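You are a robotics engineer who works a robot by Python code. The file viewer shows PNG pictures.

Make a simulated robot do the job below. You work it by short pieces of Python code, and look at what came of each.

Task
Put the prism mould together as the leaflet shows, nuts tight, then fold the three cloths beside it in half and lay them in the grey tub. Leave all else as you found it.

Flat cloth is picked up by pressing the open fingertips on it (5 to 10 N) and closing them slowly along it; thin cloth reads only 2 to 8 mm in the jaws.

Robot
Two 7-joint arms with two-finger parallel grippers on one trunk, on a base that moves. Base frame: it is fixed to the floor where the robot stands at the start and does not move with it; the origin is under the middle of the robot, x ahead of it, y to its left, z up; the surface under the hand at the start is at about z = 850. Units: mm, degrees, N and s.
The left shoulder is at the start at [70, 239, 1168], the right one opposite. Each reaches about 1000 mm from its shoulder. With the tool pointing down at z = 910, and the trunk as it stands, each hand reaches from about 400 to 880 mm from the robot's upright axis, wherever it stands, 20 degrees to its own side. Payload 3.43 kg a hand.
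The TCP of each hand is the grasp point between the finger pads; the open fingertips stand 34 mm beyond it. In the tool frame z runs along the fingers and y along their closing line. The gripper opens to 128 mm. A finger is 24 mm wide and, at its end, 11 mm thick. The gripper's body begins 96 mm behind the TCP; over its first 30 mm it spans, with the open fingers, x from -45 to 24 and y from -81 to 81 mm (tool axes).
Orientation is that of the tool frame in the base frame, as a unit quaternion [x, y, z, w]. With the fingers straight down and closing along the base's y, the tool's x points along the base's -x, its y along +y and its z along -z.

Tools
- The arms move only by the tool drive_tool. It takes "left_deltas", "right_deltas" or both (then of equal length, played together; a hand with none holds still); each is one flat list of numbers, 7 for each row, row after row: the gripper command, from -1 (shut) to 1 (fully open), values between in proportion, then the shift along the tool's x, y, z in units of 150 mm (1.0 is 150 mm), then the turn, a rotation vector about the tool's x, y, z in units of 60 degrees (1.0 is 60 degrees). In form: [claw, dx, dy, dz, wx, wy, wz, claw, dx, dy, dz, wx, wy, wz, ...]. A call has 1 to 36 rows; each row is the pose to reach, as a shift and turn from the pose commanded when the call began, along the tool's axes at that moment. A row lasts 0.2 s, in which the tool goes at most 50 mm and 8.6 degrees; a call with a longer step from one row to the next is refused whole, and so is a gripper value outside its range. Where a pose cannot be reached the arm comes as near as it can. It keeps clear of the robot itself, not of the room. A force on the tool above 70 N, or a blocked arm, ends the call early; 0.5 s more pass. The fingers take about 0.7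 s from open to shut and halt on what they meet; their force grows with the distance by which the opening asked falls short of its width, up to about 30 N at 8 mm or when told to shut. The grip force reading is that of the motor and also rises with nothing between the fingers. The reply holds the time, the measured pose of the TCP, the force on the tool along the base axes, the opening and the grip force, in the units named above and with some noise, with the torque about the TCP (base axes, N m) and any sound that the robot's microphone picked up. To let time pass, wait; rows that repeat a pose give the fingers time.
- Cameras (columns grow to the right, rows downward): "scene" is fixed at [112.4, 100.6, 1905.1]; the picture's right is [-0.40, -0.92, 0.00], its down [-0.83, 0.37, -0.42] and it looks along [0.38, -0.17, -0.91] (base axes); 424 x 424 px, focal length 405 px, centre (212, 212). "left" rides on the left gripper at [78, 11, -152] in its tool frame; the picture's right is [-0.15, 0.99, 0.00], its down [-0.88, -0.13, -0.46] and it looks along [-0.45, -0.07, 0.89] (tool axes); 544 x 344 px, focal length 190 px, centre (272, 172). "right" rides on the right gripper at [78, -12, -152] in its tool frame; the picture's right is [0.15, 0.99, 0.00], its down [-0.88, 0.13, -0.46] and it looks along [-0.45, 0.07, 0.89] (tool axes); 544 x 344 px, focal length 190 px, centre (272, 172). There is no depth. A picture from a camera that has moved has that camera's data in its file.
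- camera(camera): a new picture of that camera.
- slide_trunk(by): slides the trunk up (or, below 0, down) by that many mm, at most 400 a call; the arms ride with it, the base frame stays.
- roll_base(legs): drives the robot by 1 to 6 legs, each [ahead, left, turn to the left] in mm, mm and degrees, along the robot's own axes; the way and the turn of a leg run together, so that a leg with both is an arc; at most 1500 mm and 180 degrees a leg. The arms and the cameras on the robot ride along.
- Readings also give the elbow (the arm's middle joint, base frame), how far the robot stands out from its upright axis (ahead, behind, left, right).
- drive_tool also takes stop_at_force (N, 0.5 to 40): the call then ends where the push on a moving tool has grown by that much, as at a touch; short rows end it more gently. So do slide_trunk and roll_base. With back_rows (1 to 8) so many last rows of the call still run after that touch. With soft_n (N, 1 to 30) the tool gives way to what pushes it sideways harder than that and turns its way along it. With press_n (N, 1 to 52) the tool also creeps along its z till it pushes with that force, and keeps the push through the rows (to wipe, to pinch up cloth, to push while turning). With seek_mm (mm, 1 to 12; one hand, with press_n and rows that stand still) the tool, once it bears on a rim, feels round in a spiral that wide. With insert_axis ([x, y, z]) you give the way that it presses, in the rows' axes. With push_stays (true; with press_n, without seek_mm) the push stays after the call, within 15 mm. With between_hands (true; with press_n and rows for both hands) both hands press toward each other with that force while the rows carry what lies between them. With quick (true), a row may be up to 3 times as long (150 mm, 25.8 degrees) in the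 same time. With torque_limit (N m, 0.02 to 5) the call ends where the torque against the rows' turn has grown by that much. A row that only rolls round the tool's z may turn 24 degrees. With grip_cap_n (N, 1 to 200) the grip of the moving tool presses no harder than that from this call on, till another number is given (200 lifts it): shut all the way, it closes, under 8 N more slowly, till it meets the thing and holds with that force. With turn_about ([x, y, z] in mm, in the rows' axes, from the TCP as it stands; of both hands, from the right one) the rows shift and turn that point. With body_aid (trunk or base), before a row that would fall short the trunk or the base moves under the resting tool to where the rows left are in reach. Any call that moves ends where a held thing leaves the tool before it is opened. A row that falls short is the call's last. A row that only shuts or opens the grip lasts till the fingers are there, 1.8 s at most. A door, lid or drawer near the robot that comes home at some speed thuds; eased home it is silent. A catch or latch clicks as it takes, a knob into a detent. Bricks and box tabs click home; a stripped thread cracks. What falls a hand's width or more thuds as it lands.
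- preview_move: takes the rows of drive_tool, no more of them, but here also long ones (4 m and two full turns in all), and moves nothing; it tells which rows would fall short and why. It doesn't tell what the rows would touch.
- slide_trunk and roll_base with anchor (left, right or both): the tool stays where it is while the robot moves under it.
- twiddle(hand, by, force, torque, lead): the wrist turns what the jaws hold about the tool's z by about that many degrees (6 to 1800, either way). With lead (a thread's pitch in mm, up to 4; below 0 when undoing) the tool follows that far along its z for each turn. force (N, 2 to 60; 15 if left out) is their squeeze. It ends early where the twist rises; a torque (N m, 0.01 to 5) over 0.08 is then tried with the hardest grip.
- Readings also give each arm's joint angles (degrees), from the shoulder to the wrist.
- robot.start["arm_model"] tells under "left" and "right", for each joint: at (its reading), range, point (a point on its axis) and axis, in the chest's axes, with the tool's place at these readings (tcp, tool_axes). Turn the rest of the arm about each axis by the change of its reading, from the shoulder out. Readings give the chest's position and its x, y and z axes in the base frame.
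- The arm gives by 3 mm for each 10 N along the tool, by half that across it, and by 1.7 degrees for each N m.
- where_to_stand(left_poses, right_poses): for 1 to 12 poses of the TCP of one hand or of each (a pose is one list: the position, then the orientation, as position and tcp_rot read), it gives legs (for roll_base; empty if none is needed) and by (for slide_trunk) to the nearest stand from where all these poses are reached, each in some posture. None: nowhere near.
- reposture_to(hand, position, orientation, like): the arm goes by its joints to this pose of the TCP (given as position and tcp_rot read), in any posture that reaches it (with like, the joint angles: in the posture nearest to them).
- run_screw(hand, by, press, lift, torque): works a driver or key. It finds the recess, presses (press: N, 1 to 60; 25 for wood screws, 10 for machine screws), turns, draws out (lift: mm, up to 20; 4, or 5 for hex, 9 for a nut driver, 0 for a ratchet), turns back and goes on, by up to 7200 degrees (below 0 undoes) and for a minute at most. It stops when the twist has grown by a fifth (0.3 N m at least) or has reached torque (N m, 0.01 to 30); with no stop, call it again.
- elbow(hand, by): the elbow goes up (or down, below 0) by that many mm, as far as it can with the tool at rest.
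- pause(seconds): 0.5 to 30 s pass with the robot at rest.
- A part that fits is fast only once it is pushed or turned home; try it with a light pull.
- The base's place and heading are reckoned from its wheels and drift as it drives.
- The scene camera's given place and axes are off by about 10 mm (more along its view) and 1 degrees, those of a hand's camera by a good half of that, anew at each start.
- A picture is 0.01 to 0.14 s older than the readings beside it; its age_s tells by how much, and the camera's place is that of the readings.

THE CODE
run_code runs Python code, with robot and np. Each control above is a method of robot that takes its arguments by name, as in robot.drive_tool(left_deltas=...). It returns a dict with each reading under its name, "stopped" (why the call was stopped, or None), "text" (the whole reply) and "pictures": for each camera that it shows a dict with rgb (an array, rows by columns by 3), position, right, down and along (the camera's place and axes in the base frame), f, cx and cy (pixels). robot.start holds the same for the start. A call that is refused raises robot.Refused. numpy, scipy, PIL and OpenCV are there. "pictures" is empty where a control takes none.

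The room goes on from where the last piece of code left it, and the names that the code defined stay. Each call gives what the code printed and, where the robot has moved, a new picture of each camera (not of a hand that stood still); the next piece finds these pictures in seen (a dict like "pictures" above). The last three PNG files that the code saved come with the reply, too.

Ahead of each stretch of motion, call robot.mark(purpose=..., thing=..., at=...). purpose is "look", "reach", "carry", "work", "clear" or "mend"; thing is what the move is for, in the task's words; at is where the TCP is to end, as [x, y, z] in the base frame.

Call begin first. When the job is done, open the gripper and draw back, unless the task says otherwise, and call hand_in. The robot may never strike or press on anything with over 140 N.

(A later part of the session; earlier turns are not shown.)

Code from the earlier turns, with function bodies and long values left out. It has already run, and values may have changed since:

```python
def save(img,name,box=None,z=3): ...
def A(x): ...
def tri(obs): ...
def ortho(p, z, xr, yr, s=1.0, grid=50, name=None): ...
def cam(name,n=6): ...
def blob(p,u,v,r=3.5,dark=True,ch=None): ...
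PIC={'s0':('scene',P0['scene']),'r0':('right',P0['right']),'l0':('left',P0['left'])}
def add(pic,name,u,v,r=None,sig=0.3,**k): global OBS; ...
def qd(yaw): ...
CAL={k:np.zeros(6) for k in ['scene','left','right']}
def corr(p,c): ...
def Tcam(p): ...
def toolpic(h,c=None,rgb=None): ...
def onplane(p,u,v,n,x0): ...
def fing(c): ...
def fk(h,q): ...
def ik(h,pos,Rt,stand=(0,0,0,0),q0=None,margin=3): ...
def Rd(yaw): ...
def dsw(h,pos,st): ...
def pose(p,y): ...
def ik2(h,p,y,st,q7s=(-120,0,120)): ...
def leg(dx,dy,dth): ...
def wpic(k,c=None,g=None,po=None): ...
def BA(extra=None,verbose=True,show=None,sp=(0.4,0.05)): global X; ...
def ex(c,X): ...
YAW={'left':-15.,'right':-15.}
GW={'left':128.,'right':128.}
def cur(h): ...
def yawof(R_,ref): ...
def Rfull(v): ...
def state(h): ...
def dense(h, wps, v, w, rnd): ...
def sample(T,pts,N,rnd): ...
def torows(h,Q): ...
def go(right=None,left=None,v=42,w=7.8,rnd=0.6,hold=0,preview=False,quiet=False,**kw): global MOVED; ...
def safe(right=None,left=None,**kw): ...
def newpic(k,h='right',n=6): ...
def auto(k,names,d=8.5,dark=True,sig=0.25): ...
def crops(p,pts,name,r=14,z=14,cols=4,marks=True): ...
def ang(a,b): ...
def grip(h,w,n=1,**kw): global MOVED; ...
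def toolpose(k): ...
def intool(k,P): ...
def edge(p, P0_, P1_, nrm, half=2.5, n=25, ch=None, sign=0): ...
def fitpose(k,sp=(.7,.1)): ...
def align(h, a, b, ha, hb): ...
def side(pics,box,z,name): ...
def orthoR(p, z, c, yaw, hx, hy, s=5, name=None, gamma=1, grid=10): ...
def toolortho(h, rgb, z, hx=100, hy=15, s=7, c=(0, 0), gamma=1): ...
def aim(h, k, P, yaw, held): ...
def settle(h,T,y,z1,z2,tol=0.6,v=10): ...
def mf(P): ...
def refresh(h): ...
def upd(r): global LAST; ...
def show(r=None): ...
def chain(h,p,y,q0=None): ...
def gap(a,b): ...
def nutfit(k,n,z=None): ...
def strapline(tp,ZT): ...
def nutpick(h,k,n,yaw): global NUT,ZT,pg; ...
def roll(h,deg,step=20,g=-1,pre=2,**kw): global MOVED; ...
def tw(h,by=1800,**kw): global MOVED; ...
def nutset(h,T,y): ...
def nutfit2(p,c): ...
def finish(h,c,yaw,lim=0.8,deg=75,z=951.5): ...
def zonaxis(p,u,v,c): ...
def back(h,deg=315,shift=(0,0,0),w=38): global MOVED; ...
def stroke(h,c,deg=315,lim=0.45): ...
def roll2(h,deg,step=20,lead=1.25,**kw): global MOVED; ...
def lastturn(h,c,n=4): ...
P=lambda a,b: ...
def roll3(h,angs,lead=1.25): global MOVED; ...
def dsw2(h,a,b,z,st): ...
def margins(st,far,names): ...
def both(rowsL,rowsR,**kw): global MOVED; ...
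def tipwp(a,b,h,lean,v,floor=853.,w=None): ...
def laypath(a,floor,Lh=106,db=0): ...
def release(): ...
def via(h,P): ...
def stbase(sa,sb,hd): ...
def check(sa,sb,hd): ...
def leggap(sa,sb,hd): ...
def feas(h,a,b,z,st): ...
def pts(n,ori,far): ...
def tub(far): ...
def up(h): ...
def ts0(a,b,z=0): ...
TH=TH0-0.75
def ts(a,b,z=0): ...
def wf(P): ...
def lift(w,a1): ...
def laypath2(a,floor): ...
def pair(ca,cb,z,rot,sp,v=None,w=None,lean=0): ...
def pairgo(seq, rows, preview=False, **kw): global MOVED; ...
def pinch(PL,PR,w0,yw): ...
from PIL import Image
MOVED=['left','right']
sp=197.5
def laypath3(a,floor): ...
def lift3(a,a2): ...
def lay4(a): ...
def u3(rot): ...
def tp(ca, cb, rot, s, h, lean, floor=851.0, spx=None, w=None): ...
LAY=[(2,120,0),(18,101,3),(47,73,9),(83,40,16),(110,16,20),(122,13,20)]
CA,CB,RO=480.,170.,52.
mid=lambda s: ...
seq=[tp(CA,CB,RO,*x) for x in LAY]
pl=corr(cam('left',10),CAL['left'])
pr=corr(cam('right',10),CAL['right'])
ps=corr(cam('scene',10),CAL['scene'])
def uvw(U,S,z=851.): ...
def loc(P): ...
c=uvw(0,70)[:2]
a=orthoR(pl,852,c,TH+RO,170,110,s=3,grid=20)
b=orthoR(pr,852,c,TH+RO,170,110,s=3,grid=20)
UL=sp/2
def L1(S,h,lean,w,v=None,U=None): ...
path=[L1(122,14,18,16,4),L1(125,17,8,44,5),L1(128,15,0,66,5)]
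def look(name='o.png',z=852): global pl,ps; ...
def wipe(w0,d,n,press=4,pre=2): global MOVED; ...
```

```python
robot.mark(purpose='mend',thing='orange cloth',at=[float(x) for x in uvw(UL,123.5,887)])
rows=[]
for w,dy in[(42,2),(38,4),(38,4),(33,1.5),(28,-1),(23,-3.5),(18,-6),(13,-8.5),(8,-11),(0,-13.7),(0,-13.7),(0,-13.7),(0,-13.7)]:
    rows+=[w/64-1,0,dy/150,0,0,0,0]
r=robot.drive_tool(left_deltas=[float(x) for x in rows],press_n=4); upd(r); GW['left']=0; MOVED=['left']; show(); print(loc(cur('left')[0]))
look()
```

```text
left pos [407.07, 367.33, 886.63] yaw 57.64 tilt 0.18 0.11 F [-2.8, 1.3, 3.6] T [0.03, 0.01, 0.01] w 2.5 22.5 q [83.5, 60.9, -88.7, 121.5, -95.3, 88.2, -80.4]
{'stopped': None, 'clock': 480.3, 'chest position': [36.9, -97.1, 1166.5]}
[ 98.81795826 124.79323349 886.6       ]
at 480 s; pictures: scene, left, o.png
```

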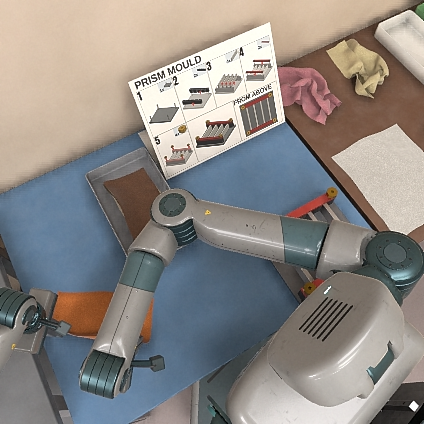

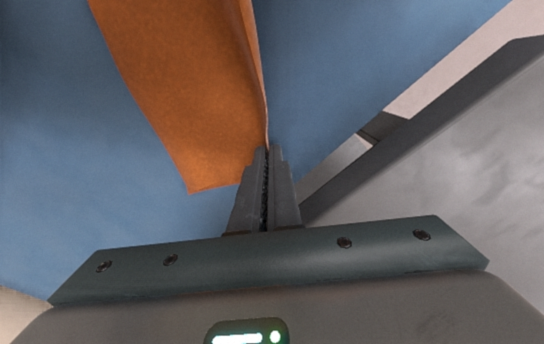

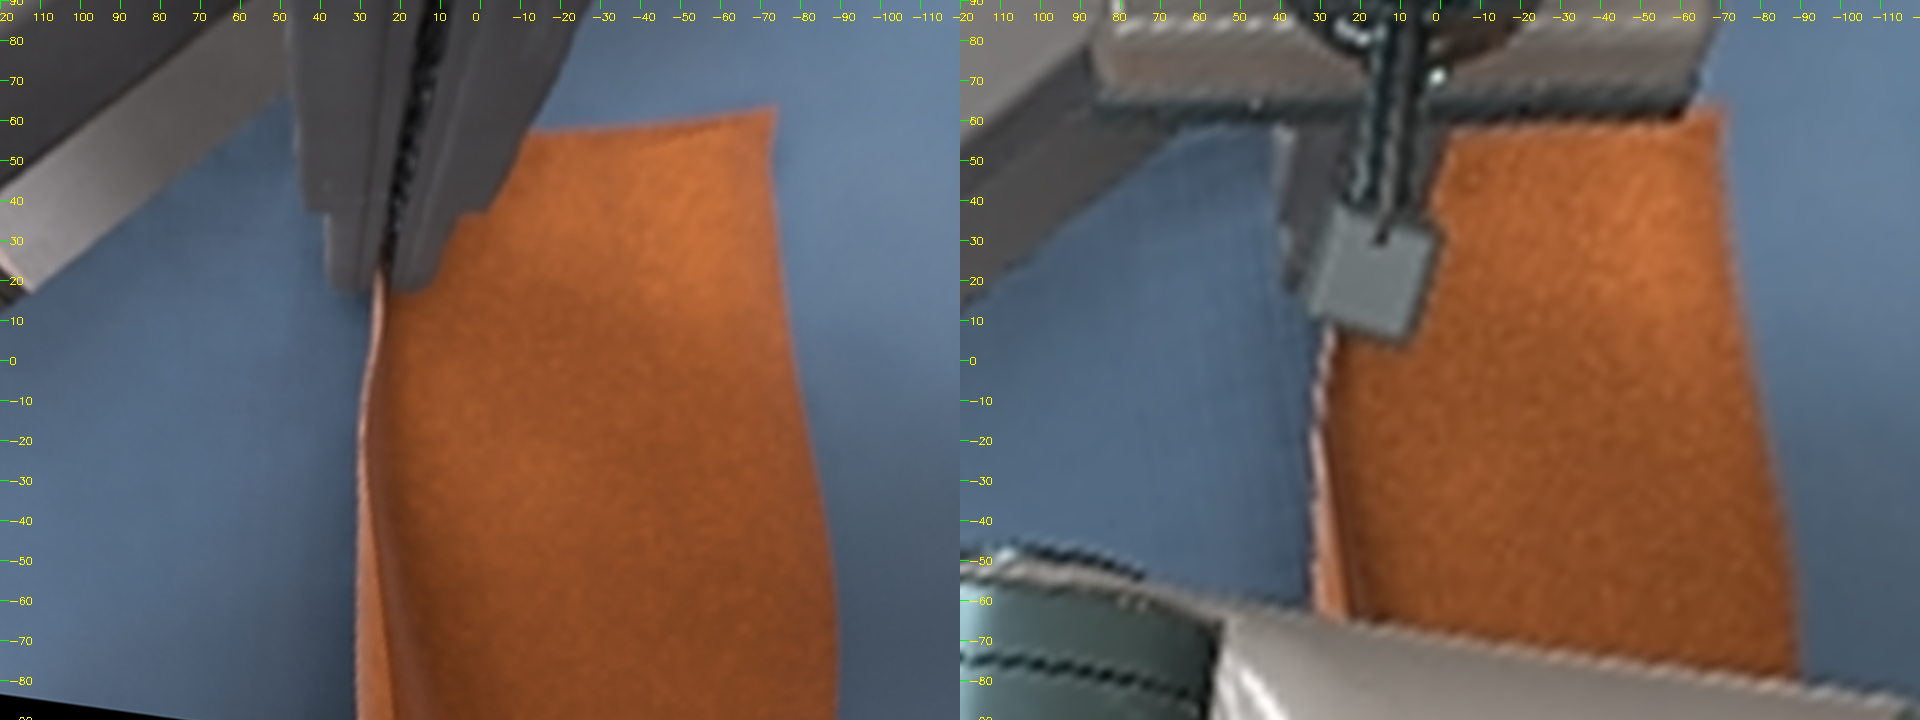

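```python
def tp2(ca,cb,rot,s,h,lean,floor=851.,dl=10.):
    q=tp(ca,cb,rot,s,h,lean,floor); l=np.radians(lean)
    q['left']=tp(ca,cb,rot,s-dl*np.sin(l),h-dl*np.cos(l),lean,floor)['left']; return q
c1=A([CA,CB])+70*A([-np.sin(np.radians(RO)),np.cos(np.radians(RO))])
seq=[tp2(CA,CB,RO,116,32,10),tp2(CA,CB,RO,92,80,4),tp2(CA,CB,RO,75,135,0),tp2(c1[0]+15,c1[1]-15,RO-4,0,174,0)]
s0_=A([c1[0]+15,c1[1]-15,RO-4]); s1_=A([641,-60,0.])
for u in(.25,.5,.75,1.):
    x=s0_+(s1_-s0_)*u; seq.append(tp2(x[0],x[1],x[2],0,178 if u<1 else 172,0))
seq.append(tp2(641,-64,0,0,146,0))
robot.mark(purpose='carry',thing='orange cloth',at=mid(seq[-1]))
Q=pairgo(seq,[3.5,3.2,3,2.6,3.2,3,3,3.6,2.6])
```

```text
30 rows; spacing 196.7..199.3; steps 33.6 3.9; every row is in reach
right pos [545.34, -6.72, 1032.68] yaw 6.16 tilt -0.49 0.00 F [0.0, 1.1, -0.1] T [-0.2, -0.08, 0.04] w 2.5 30.1 q [97.7, 26.7, -82.8, 113.3, -79.6, 97.4, -79.8]
left pos [743.04, 11.24, 1020.26] yaw 6.29 tilt 0.05 0.22 F [-0.8, 0.3, 0.7] T [-0.06, -0.01, 0.03] w 2.5 23.2 q [96.3, -9.6, -84.8, 45.1, -88.7, 97.3, -137.2]
{'stopped': None, 'clock': 487.5, 'chest position': [40.3, -100.4, 1167.0]}
at 488 s; pictures: scene, right, left
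```

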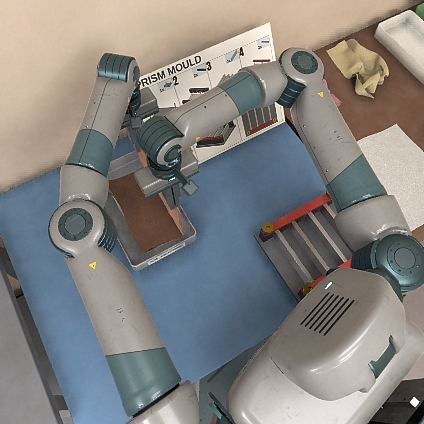

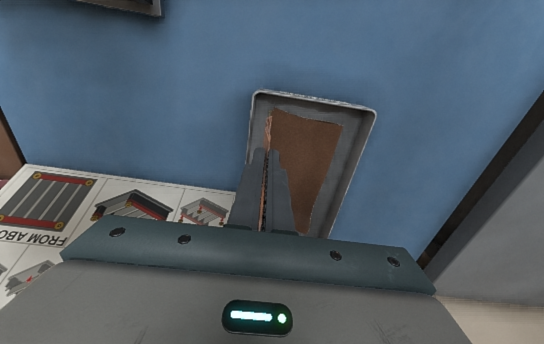

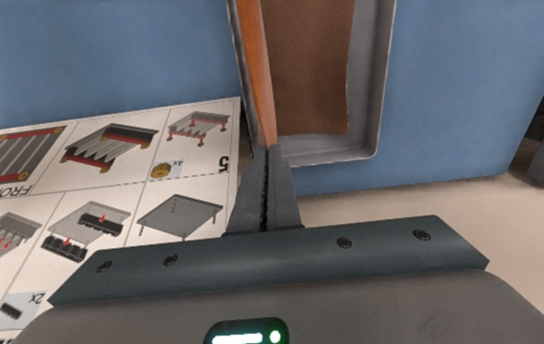

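```python
vs=[12,11,13,13,9]
R_=[tipwp(641-sp/2,b,h,l,v,861.) for (b,h,l),v in zip([(-65,118,0),(-49,99,4),(-19,72,12),(18,40,22),(42,18,28)],vs)]
L_=[tipwp(641+sp/2,b,h,l,v,861.) for (b,h,l),v in zip([(-65,108,0),(-50,89,4),(-22,63,12),(12,34,22),(33,17,28)],[12,10.7,12.3,11.7,7.5])]
Q=go(right=R_,left=L_,preview=True)
print(np.round([wf(u[:3])-wf(v[:3]) for u,v in zip(Q['left'],Q['right'])][::2],0))
robot.mark(purpose='carry',thing='orange cloth',at=[float(x) for x in (A(R_[-1][0])+A(L_[-1][0]))/2])
r=go(right=R_,left=L_)
def looktub(z=862):
    global pl,pr,ps
    pl=corr(cam('left',10),CAL['left']); pr=corr(cam('right',10),CAL['right']); ps=corr(cam('scene',12),CAL['scene'])
    c=ts(640,3,0)[:2]
    Image.fromarray(np.hstack([orthoR(pl,z,c,TH,170,110,s=3,grid=20),orthoR(pr,z,c,TH,170,110,s=3,grid=20),orthoR(ps,z,ts0(640,3,0)[:2],TH,170,110,s=3,grid=20)])).save('o.png')
looktub()
```

```text
18 rows: every row is in reach
[[198.  -2. -12.]
 [198.   1. -12.]
 [198.   1. -12.]
 [198.  -0. -11.]
 [198.  -2. -10.]
 [198.  -3.  -8.]
 [198.  -5.  -6.]
 [198.  -7.  -4.]
 [198.  -9.  -2.]]
right pos [534.65, 112.9, 909.73] yaw 5.70 tilt -27.59 -2.82 F [-0.3, 2.1, 0.7] T [-0.26, 0.0, -0.01] w 2.3 29.8 q [98.2, -5.4, -108.6, 80.9, -75.7, 99.9, -84.0]
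left pos [732.61, 124.12, 908.32] yaw 5.74 tilt -27.94 -3.23 F [-0.1, -0.6, -1.2] T [0.05, -0.04, 0.0] w 2.5 22.2 q [79.3, 13.6, -74.8, 59.9, -81.7, 80.3, -149.7]
{'stopped': None, 'clock': 492.8, 'chest position': [39.9, -98.4, 1166.7]}
at 493 s; pictures: scene, right, left, o.png
```

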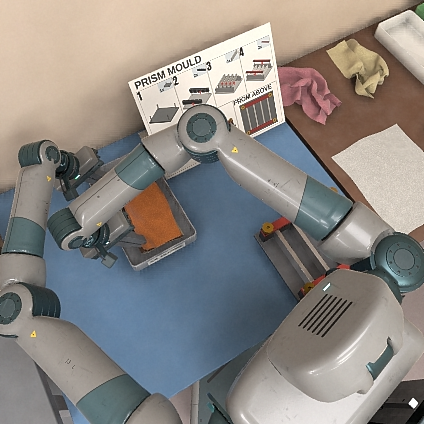

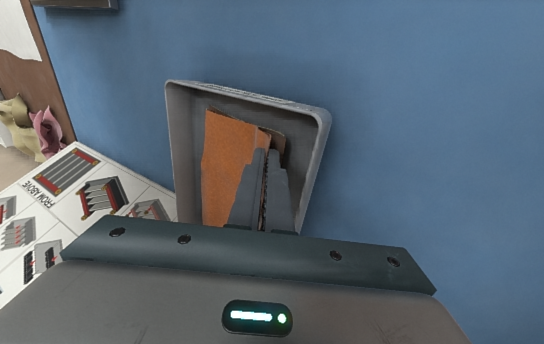

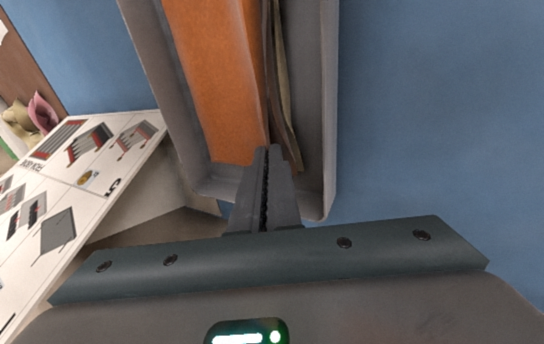

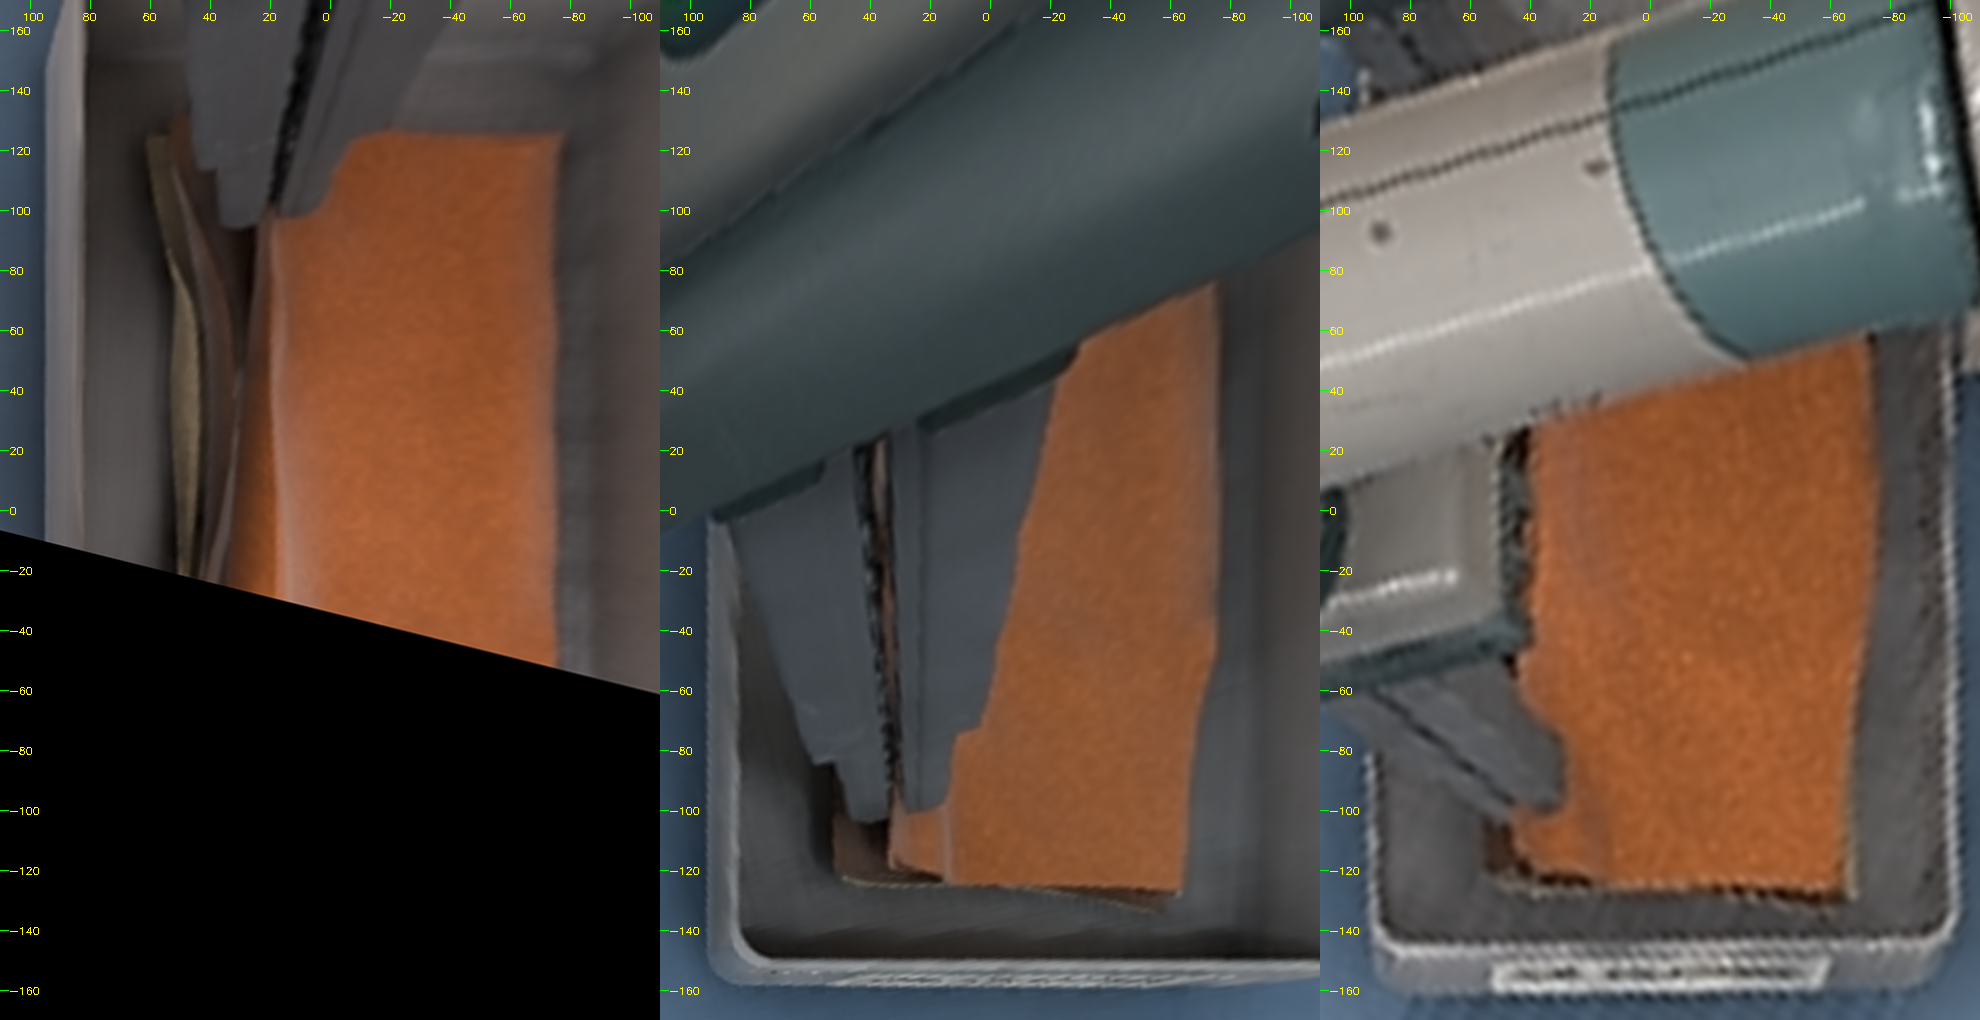

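```python
def away(h,aend,bend):
    p,R_=cur(h); s=state(h); z=R_[:,2]; tl=(s[4],s[5])
    return [(p-z*.6,s[3],15,.25,tl),(p-z*16,s[3],16,7,tl),(p-z*48,s[3],18,16,tl),(ts(aend,bend,1075),TH+10,90,30,(0,0))]
Rw=away('right',500,70); Lw=away('left',690,150)
Q=go(right=Rw,left=Lw,preview=True)
for h in Q: print(h,np.round([np.r_[wf(q[:3]),q[3:]] for q in Q[h]],0))
```

```text
14 rows: every row is in reach
right [[ 5.430e+02  5.900e+01  9.100e+02  6.000e+00 -2.800e+01 -3.000e+00
   2.000e+00]
 [ 5.430e+02  5.900e+01  9.100e+02  6.000e+00 -2.800e+01 -3.000e+00
   7.000e+00]
 [ 5.430e+02  5.900e+01  9.100e+02  6.000e+00 -2.800e+01 -3.000e+00
   1.200e+01]
 [ 5.430e+02  6.000e+01  9.130e+02  6.000e+00 -2.800e+01 -3.000e+00
   1.500e+01]
 [ 5.430e+02  6.300e+01  9.180e+02  6.000e+00 -2.800e+01 -3.000e+00
   1.600e+01]
 [ 5.430e+02  6.700e+01  9.260e+02  6.000e+00 -2.800e+01 -3.000e+00
   1.600e+01]
 [ 5.430e+02  7.200e+01  9.360e+02  6.000e+00 -2.800e+01 -3.000e+00
   1.700e+01]
 [ 5.420e+02  7.800e+01  9.500e+02  6.000e+00 -2.700e+01 -3.000e+00
   2.000e+01]
 [ 5.370e+02  7.900e+01  9.710e+02  7.000e+00 -2.300e+01 -2.000e+00
   2.900e+01]
 [ 5.280e+02  7.700e+01  9.960e+02  9.000e+00 -1.800e+01 -2.000e+00
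   4.300e+01]
 [ 5.190e+02  7.500e+01  1.020e+03  1.100e+01 -1.200e+01 -1.000e+00
   5.800e+01]
 [ 5.100e+02  7.300e+01  1.045e+03  1.300e+01 -7.000e+00 -1.000e+00
   7.300e+01]
 [ 5.030e+02  7.100e+01  1.066e+03  1.500e+01 -2.000e+00 -0.000e+00
   8.500e+01]
 [ 5.000e+02  7.000e+01  1.075e+03  1.600e+01  0.000e+00  0.000e+00
   9.000e+01]]
left [[ 7.410e+02  5.000e+01  9.080e+02  6.000e+00 -2.800e+01 -3.000e+00
   2.000e+00]
 [ 7.410e+02  5.000e+01  9.090e+02  6.000e+00 -2.800e+01 -3.000e+00
   7.000e+00]
 [ 7.410e+02  5.000e+01  9.090e+02  6.000e+00 -2.800e+01 -3.000e+00
   1.300e+01]
 [ 7.410e+02  5.200e+01  9.130e+02  6.000e+00 -2.800e+01 -3.000e+00
   1.500e+01]
 [ 7.410e+02  5.500e+01  9.190e+02  6.000e+00 -2.800e+01 -3.000e+00
   1.600e+01]
 [ 7.410e+02  6.000e+01  9.280e+02  6.000e+00 -2.800e+01 -3.000e+00
   1.600e+01]
 [ 7.410e+02  6.700e+01  9.410e+02  6.000e+00 -2.800e+01 -3.000e+00
   1.800e+01]
 [ 7.380e+02  7.600e+01  9.580e+02  6.000e+00 -2.600e+01 -3.000e+00
   2.300e+01]
 [ 7.300e+02  9.000e+01  9.790e+02  8.000e+00 -2.200e+01 -2.000e+00
   3.400e+01]
 [ 7.200e+02  1.040e+02  1.002e+03  1.000e+01 -1.600e+01 -2.000e+00
   4.800e+01]
 [ 7.110e+02  1.180e+02  1.024e+03  1.200e+01 -1.100e+01 -1.000e+00
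   6.100e+01]
 [ 7.020e+02  1.320e+02  1.047e+03  1.400e+01 -6.000e+00 -1.000e+00
   7.400e+01]
 [ 6.930e+02  1.450e+02  1.067e+03  1.500e+01 -2.000e+00 -0.000e+00
   8.500e+01]
 [ 6.900e+02  1.500e+02  1.075e+03  1.600e+01  0.000e+00  0.000e+00
   9.000e+01]]
at 493 s; pictures: scene
```

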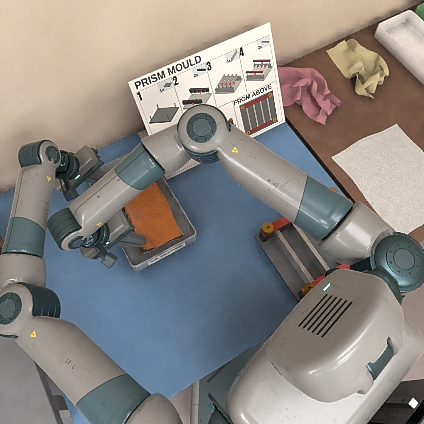

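```python
for h in Q:
    Q[h][:,6]=np.where(Q[h][:,6]<20,15,Q[h][:,6])
args={h+'_deltas':torows(h,Q[h]) for h in Q}
robot.mark(purpose='clear',thing='orange cloth',at=[float(x) for x in (A(Rw[-1][0])+A(Lw[-1][0]))/2])
r=robot.drive_tool(**args); upd(r); MOVED=['right','left']
for h in Q: GW[h]=Q[h][-1][6]; YAW[h]=yawof(cur(h)[1],Q[h][-1][3])
show(); looktub()
```

```text
right pos [489.72, 120.05, 1074.61] yaw 15.86 tilt -0.33 0.05 F [-0.3, 0.6, -0.3] T [-0.11, -0.05, 0.0] w 89.8 0.1 q [108.6, 8.9, -89.6, 100.6, -71.5, 90.1, -85.4]
left pos [671.51, 218.39, 1075.11] yaw 15.72 tilt 0.06 0.11 F [-0.2, -0.2, 0.3] T [0.07, -0.03, 0.0] w 90.2 0.1 q [99.0, 18.4, -82.0, 71.3, -85.5, 102.9, -128.9]
{'stopped': None, 'clock': 496.4, 'chest position': [39.8, -98.9, 1166.7]}
at 496 s; pictures: scene, right, left, o.png
```

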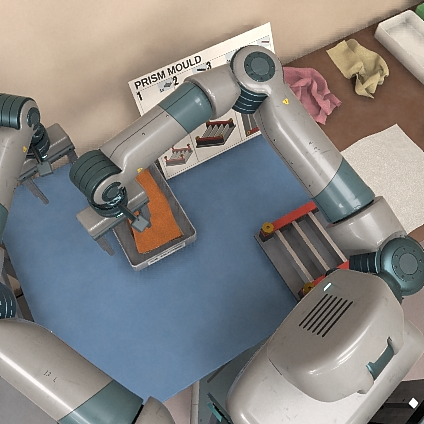

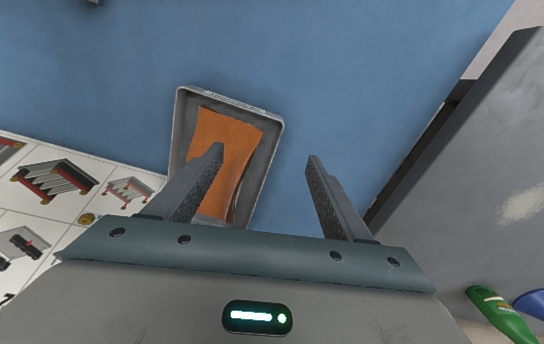

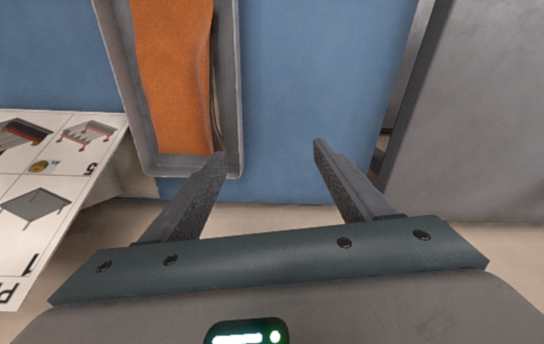

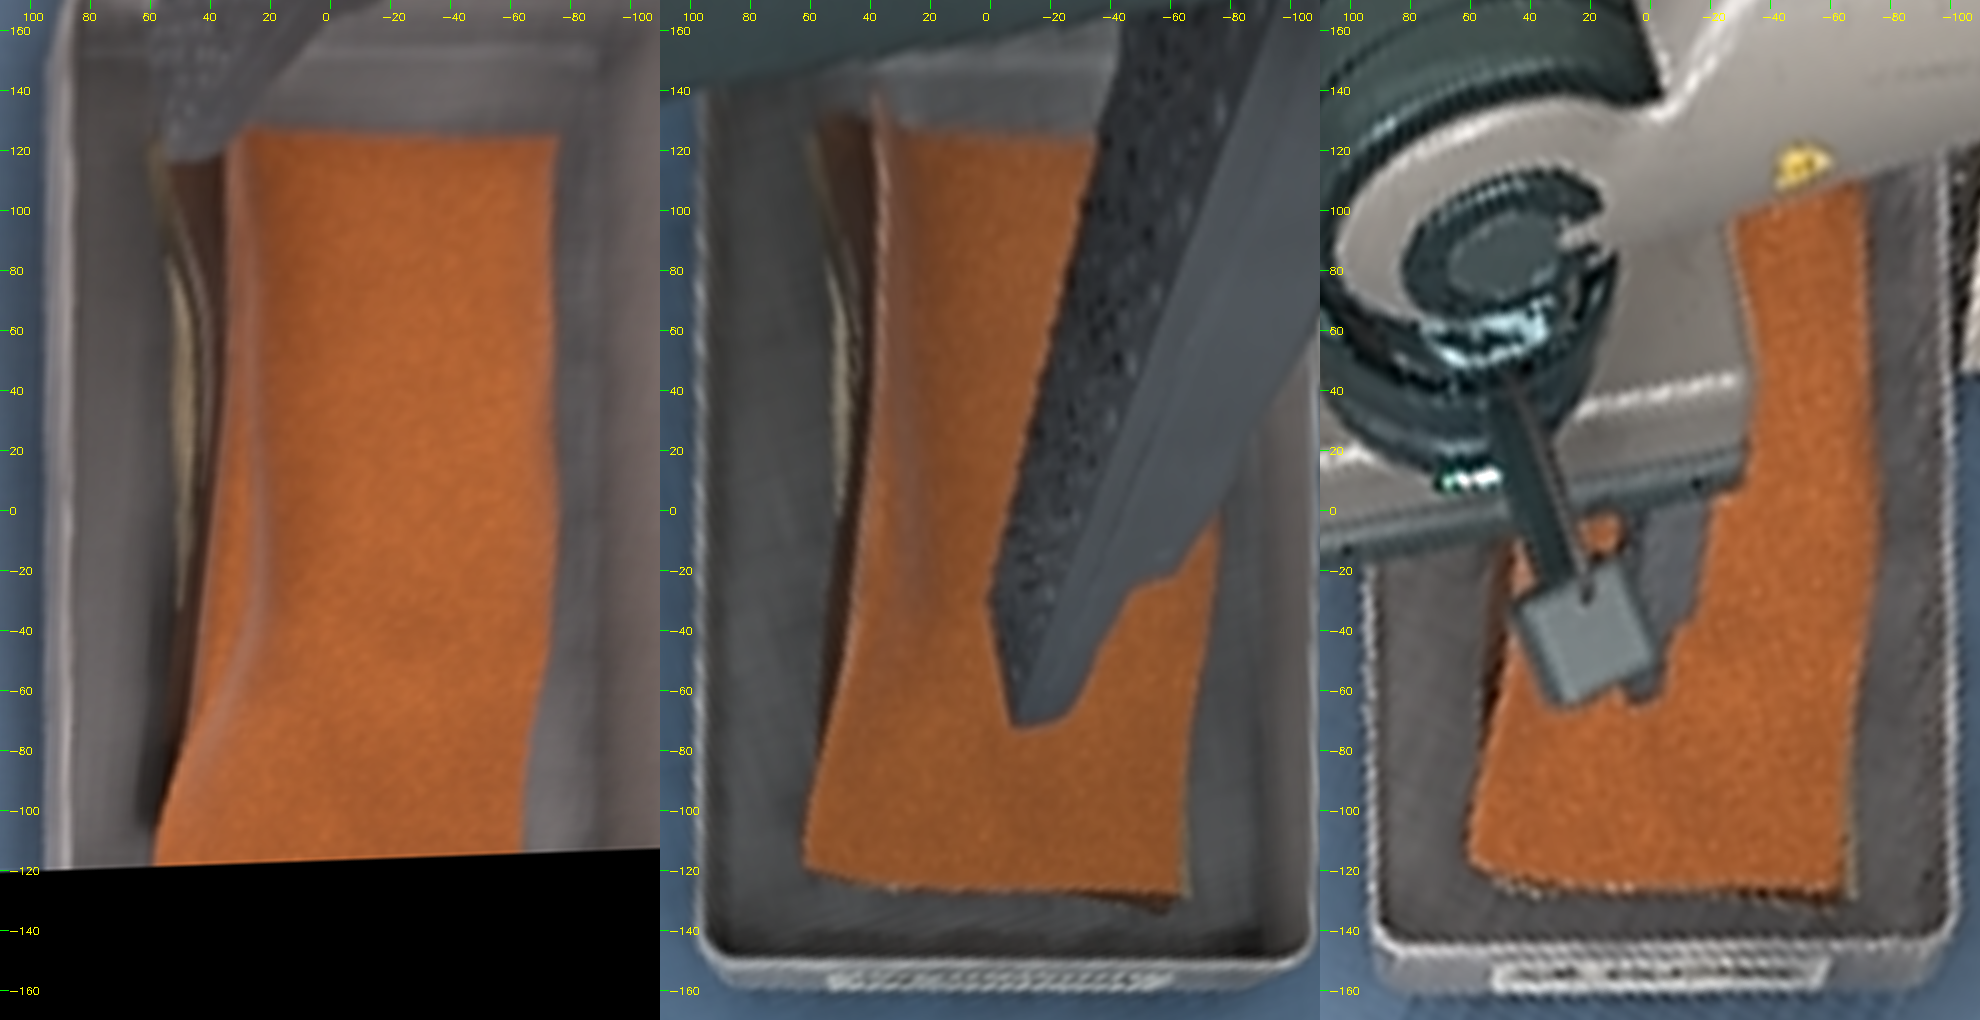

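```python
a=np.array(Image.fromarray(pl['rgb']).crop((110,0,260,190)).resize((750,950),Image.LANCZOS))
b=np.array(Image.fromarray(pr['rgb']).crop((150,60,300,250)).resize((750,950),Image.LANCZOS))
Image.fromarray(np.hstack([a,b])).save('lr.png')
s0=PIC['s0'][1]['rgb']
Image.fromarray(np.hstack([s0,ps['rgb']])).resize((1908,954),Image.LANCZOS).save('ss.png')
save(ps['rgb'],'m.png',(240,170,370,310),7)
print(wf(pl['position']),wf(pr['position']))
```

```text
[ 614.5  149.  1224. ] [ 418.5   51.7 1231.2]
at 496 s; pictures: lr.png, ss.png, m.png
```

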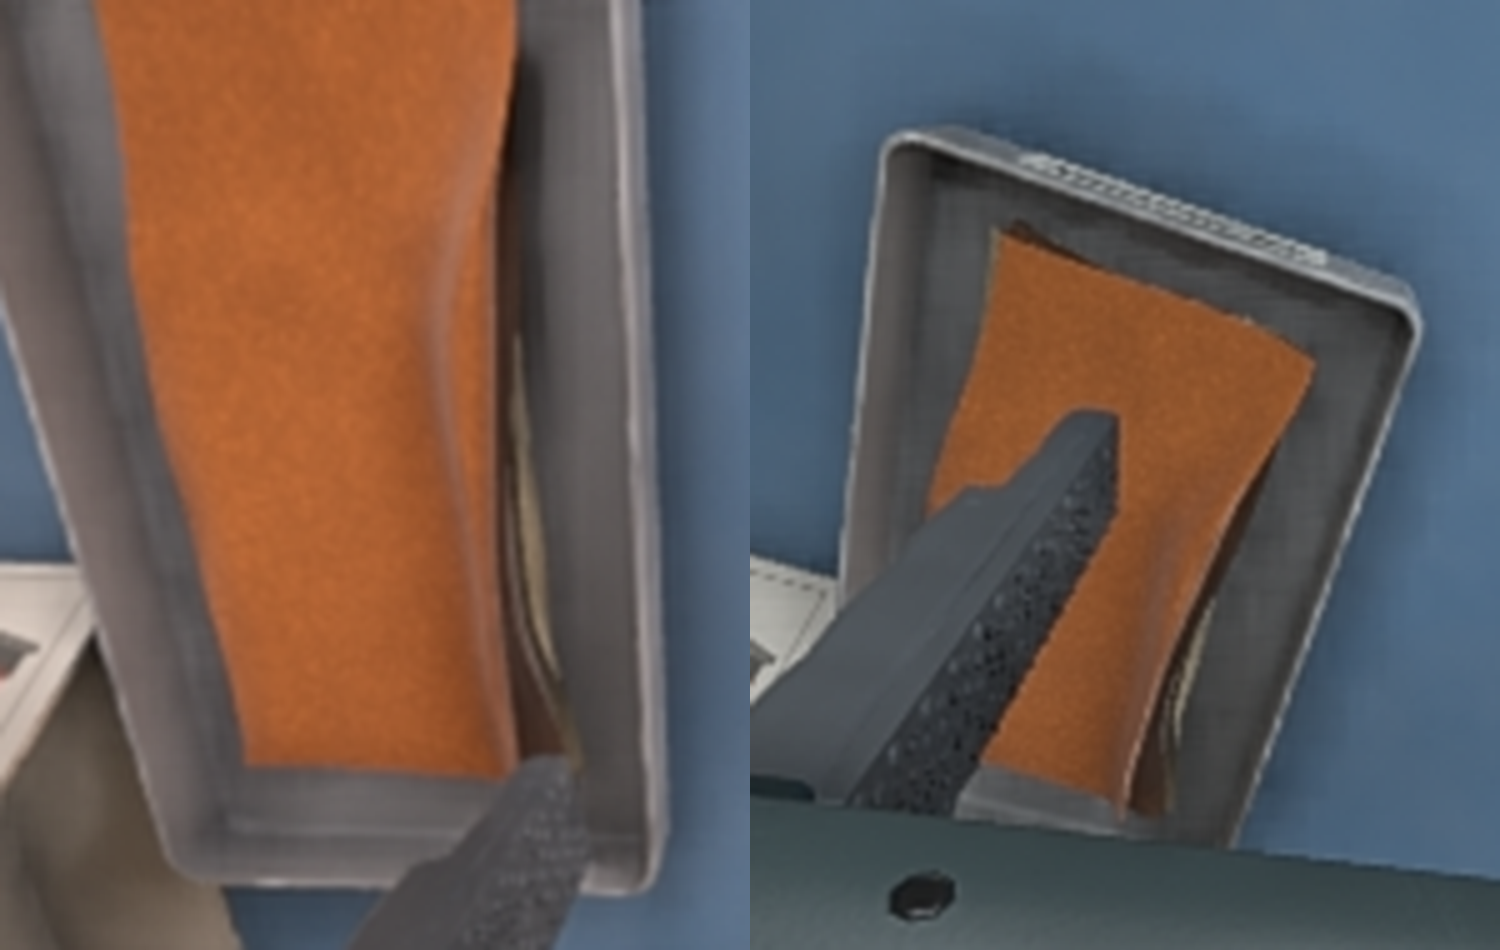

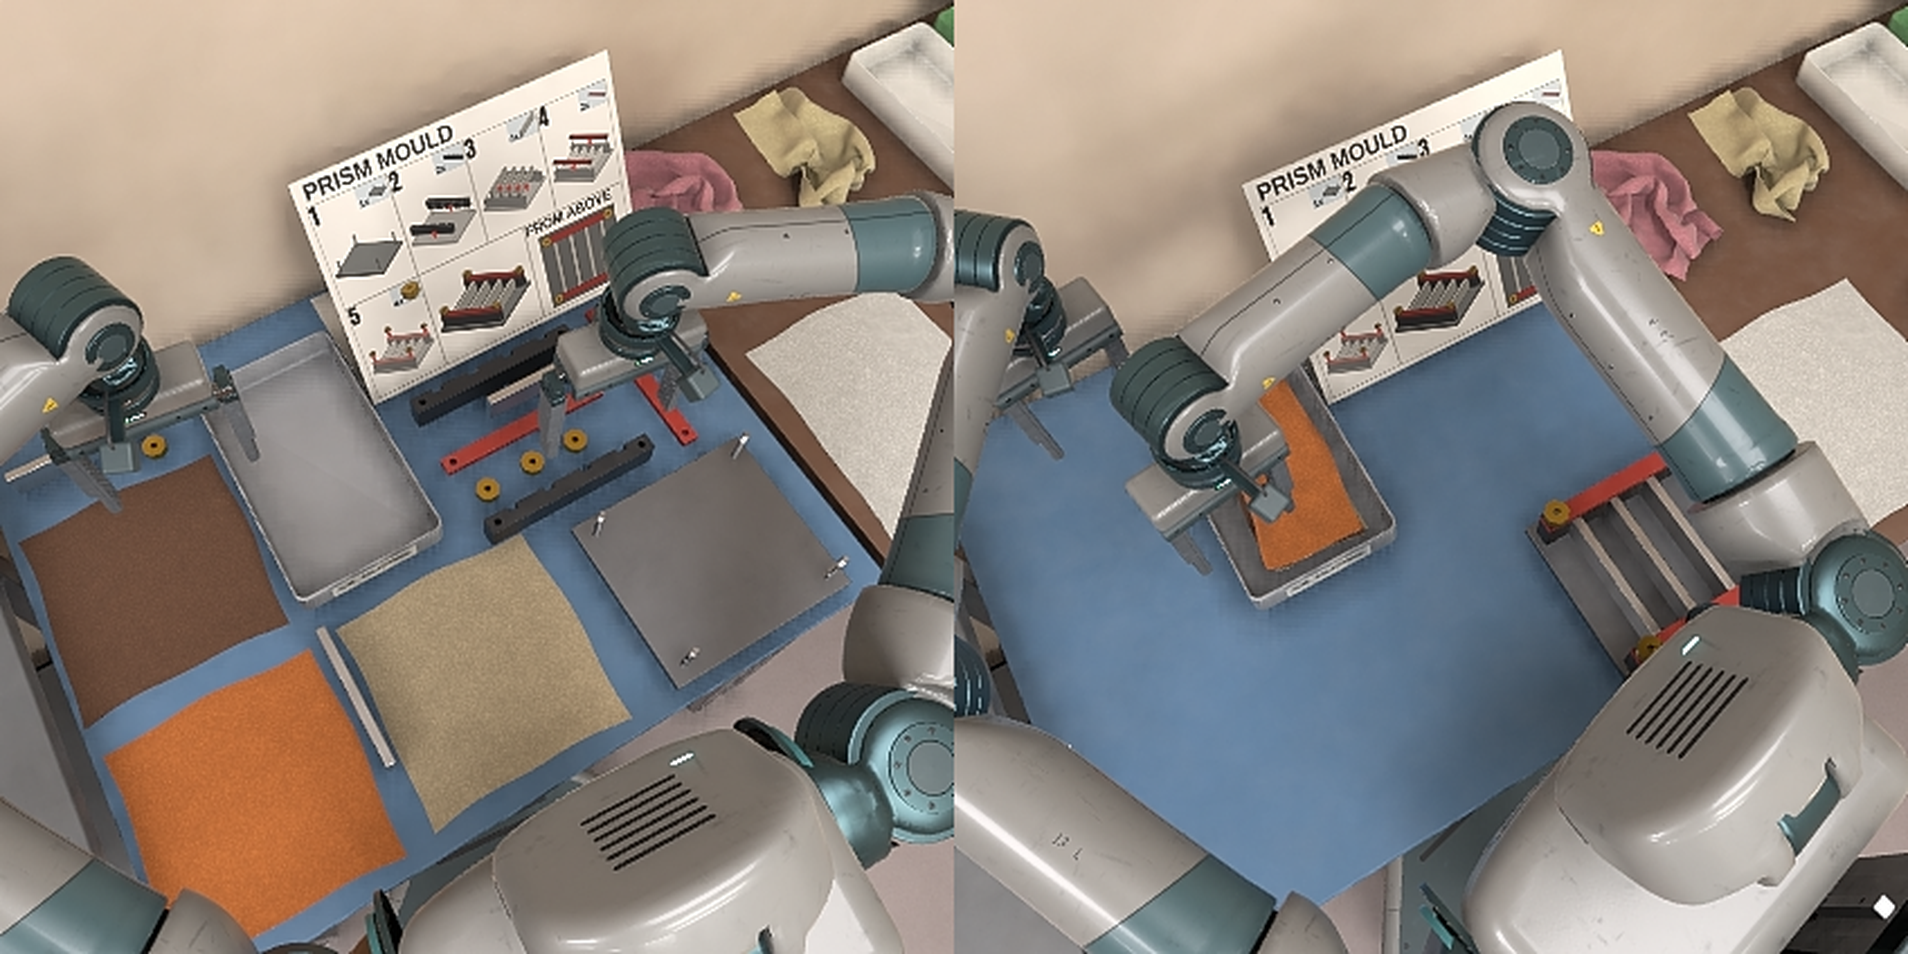

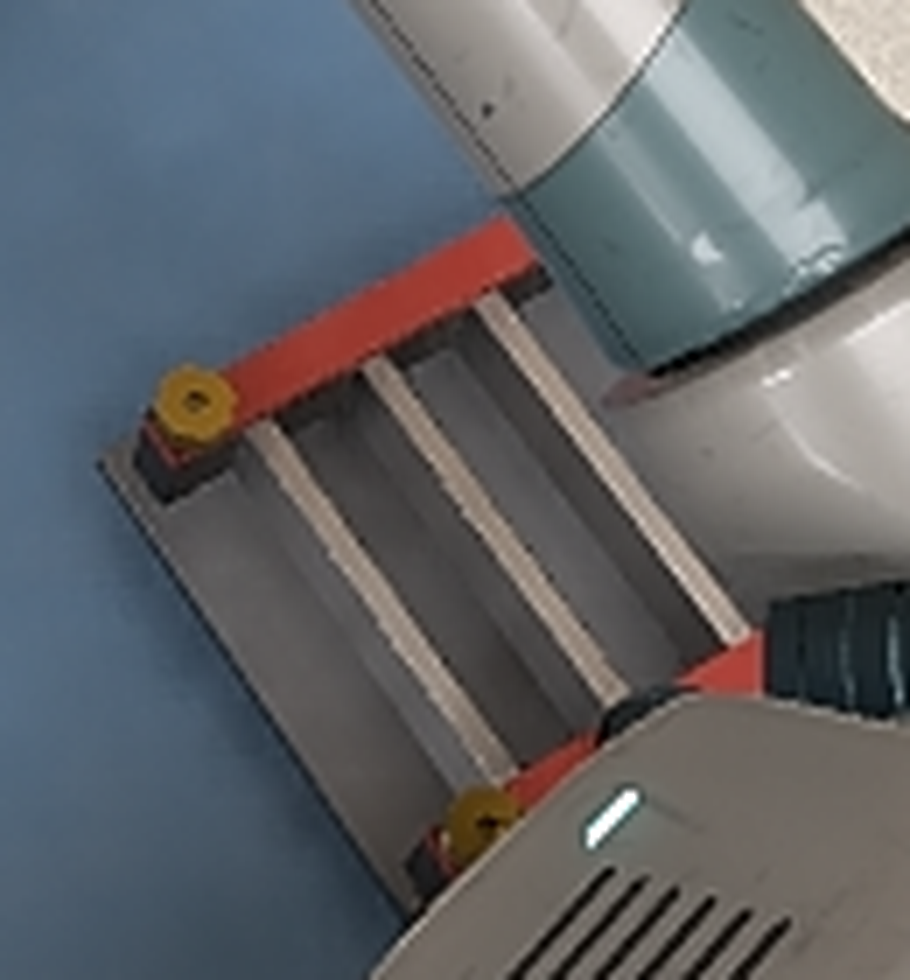

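Request:
hand_in()

```text
Handed in.
```

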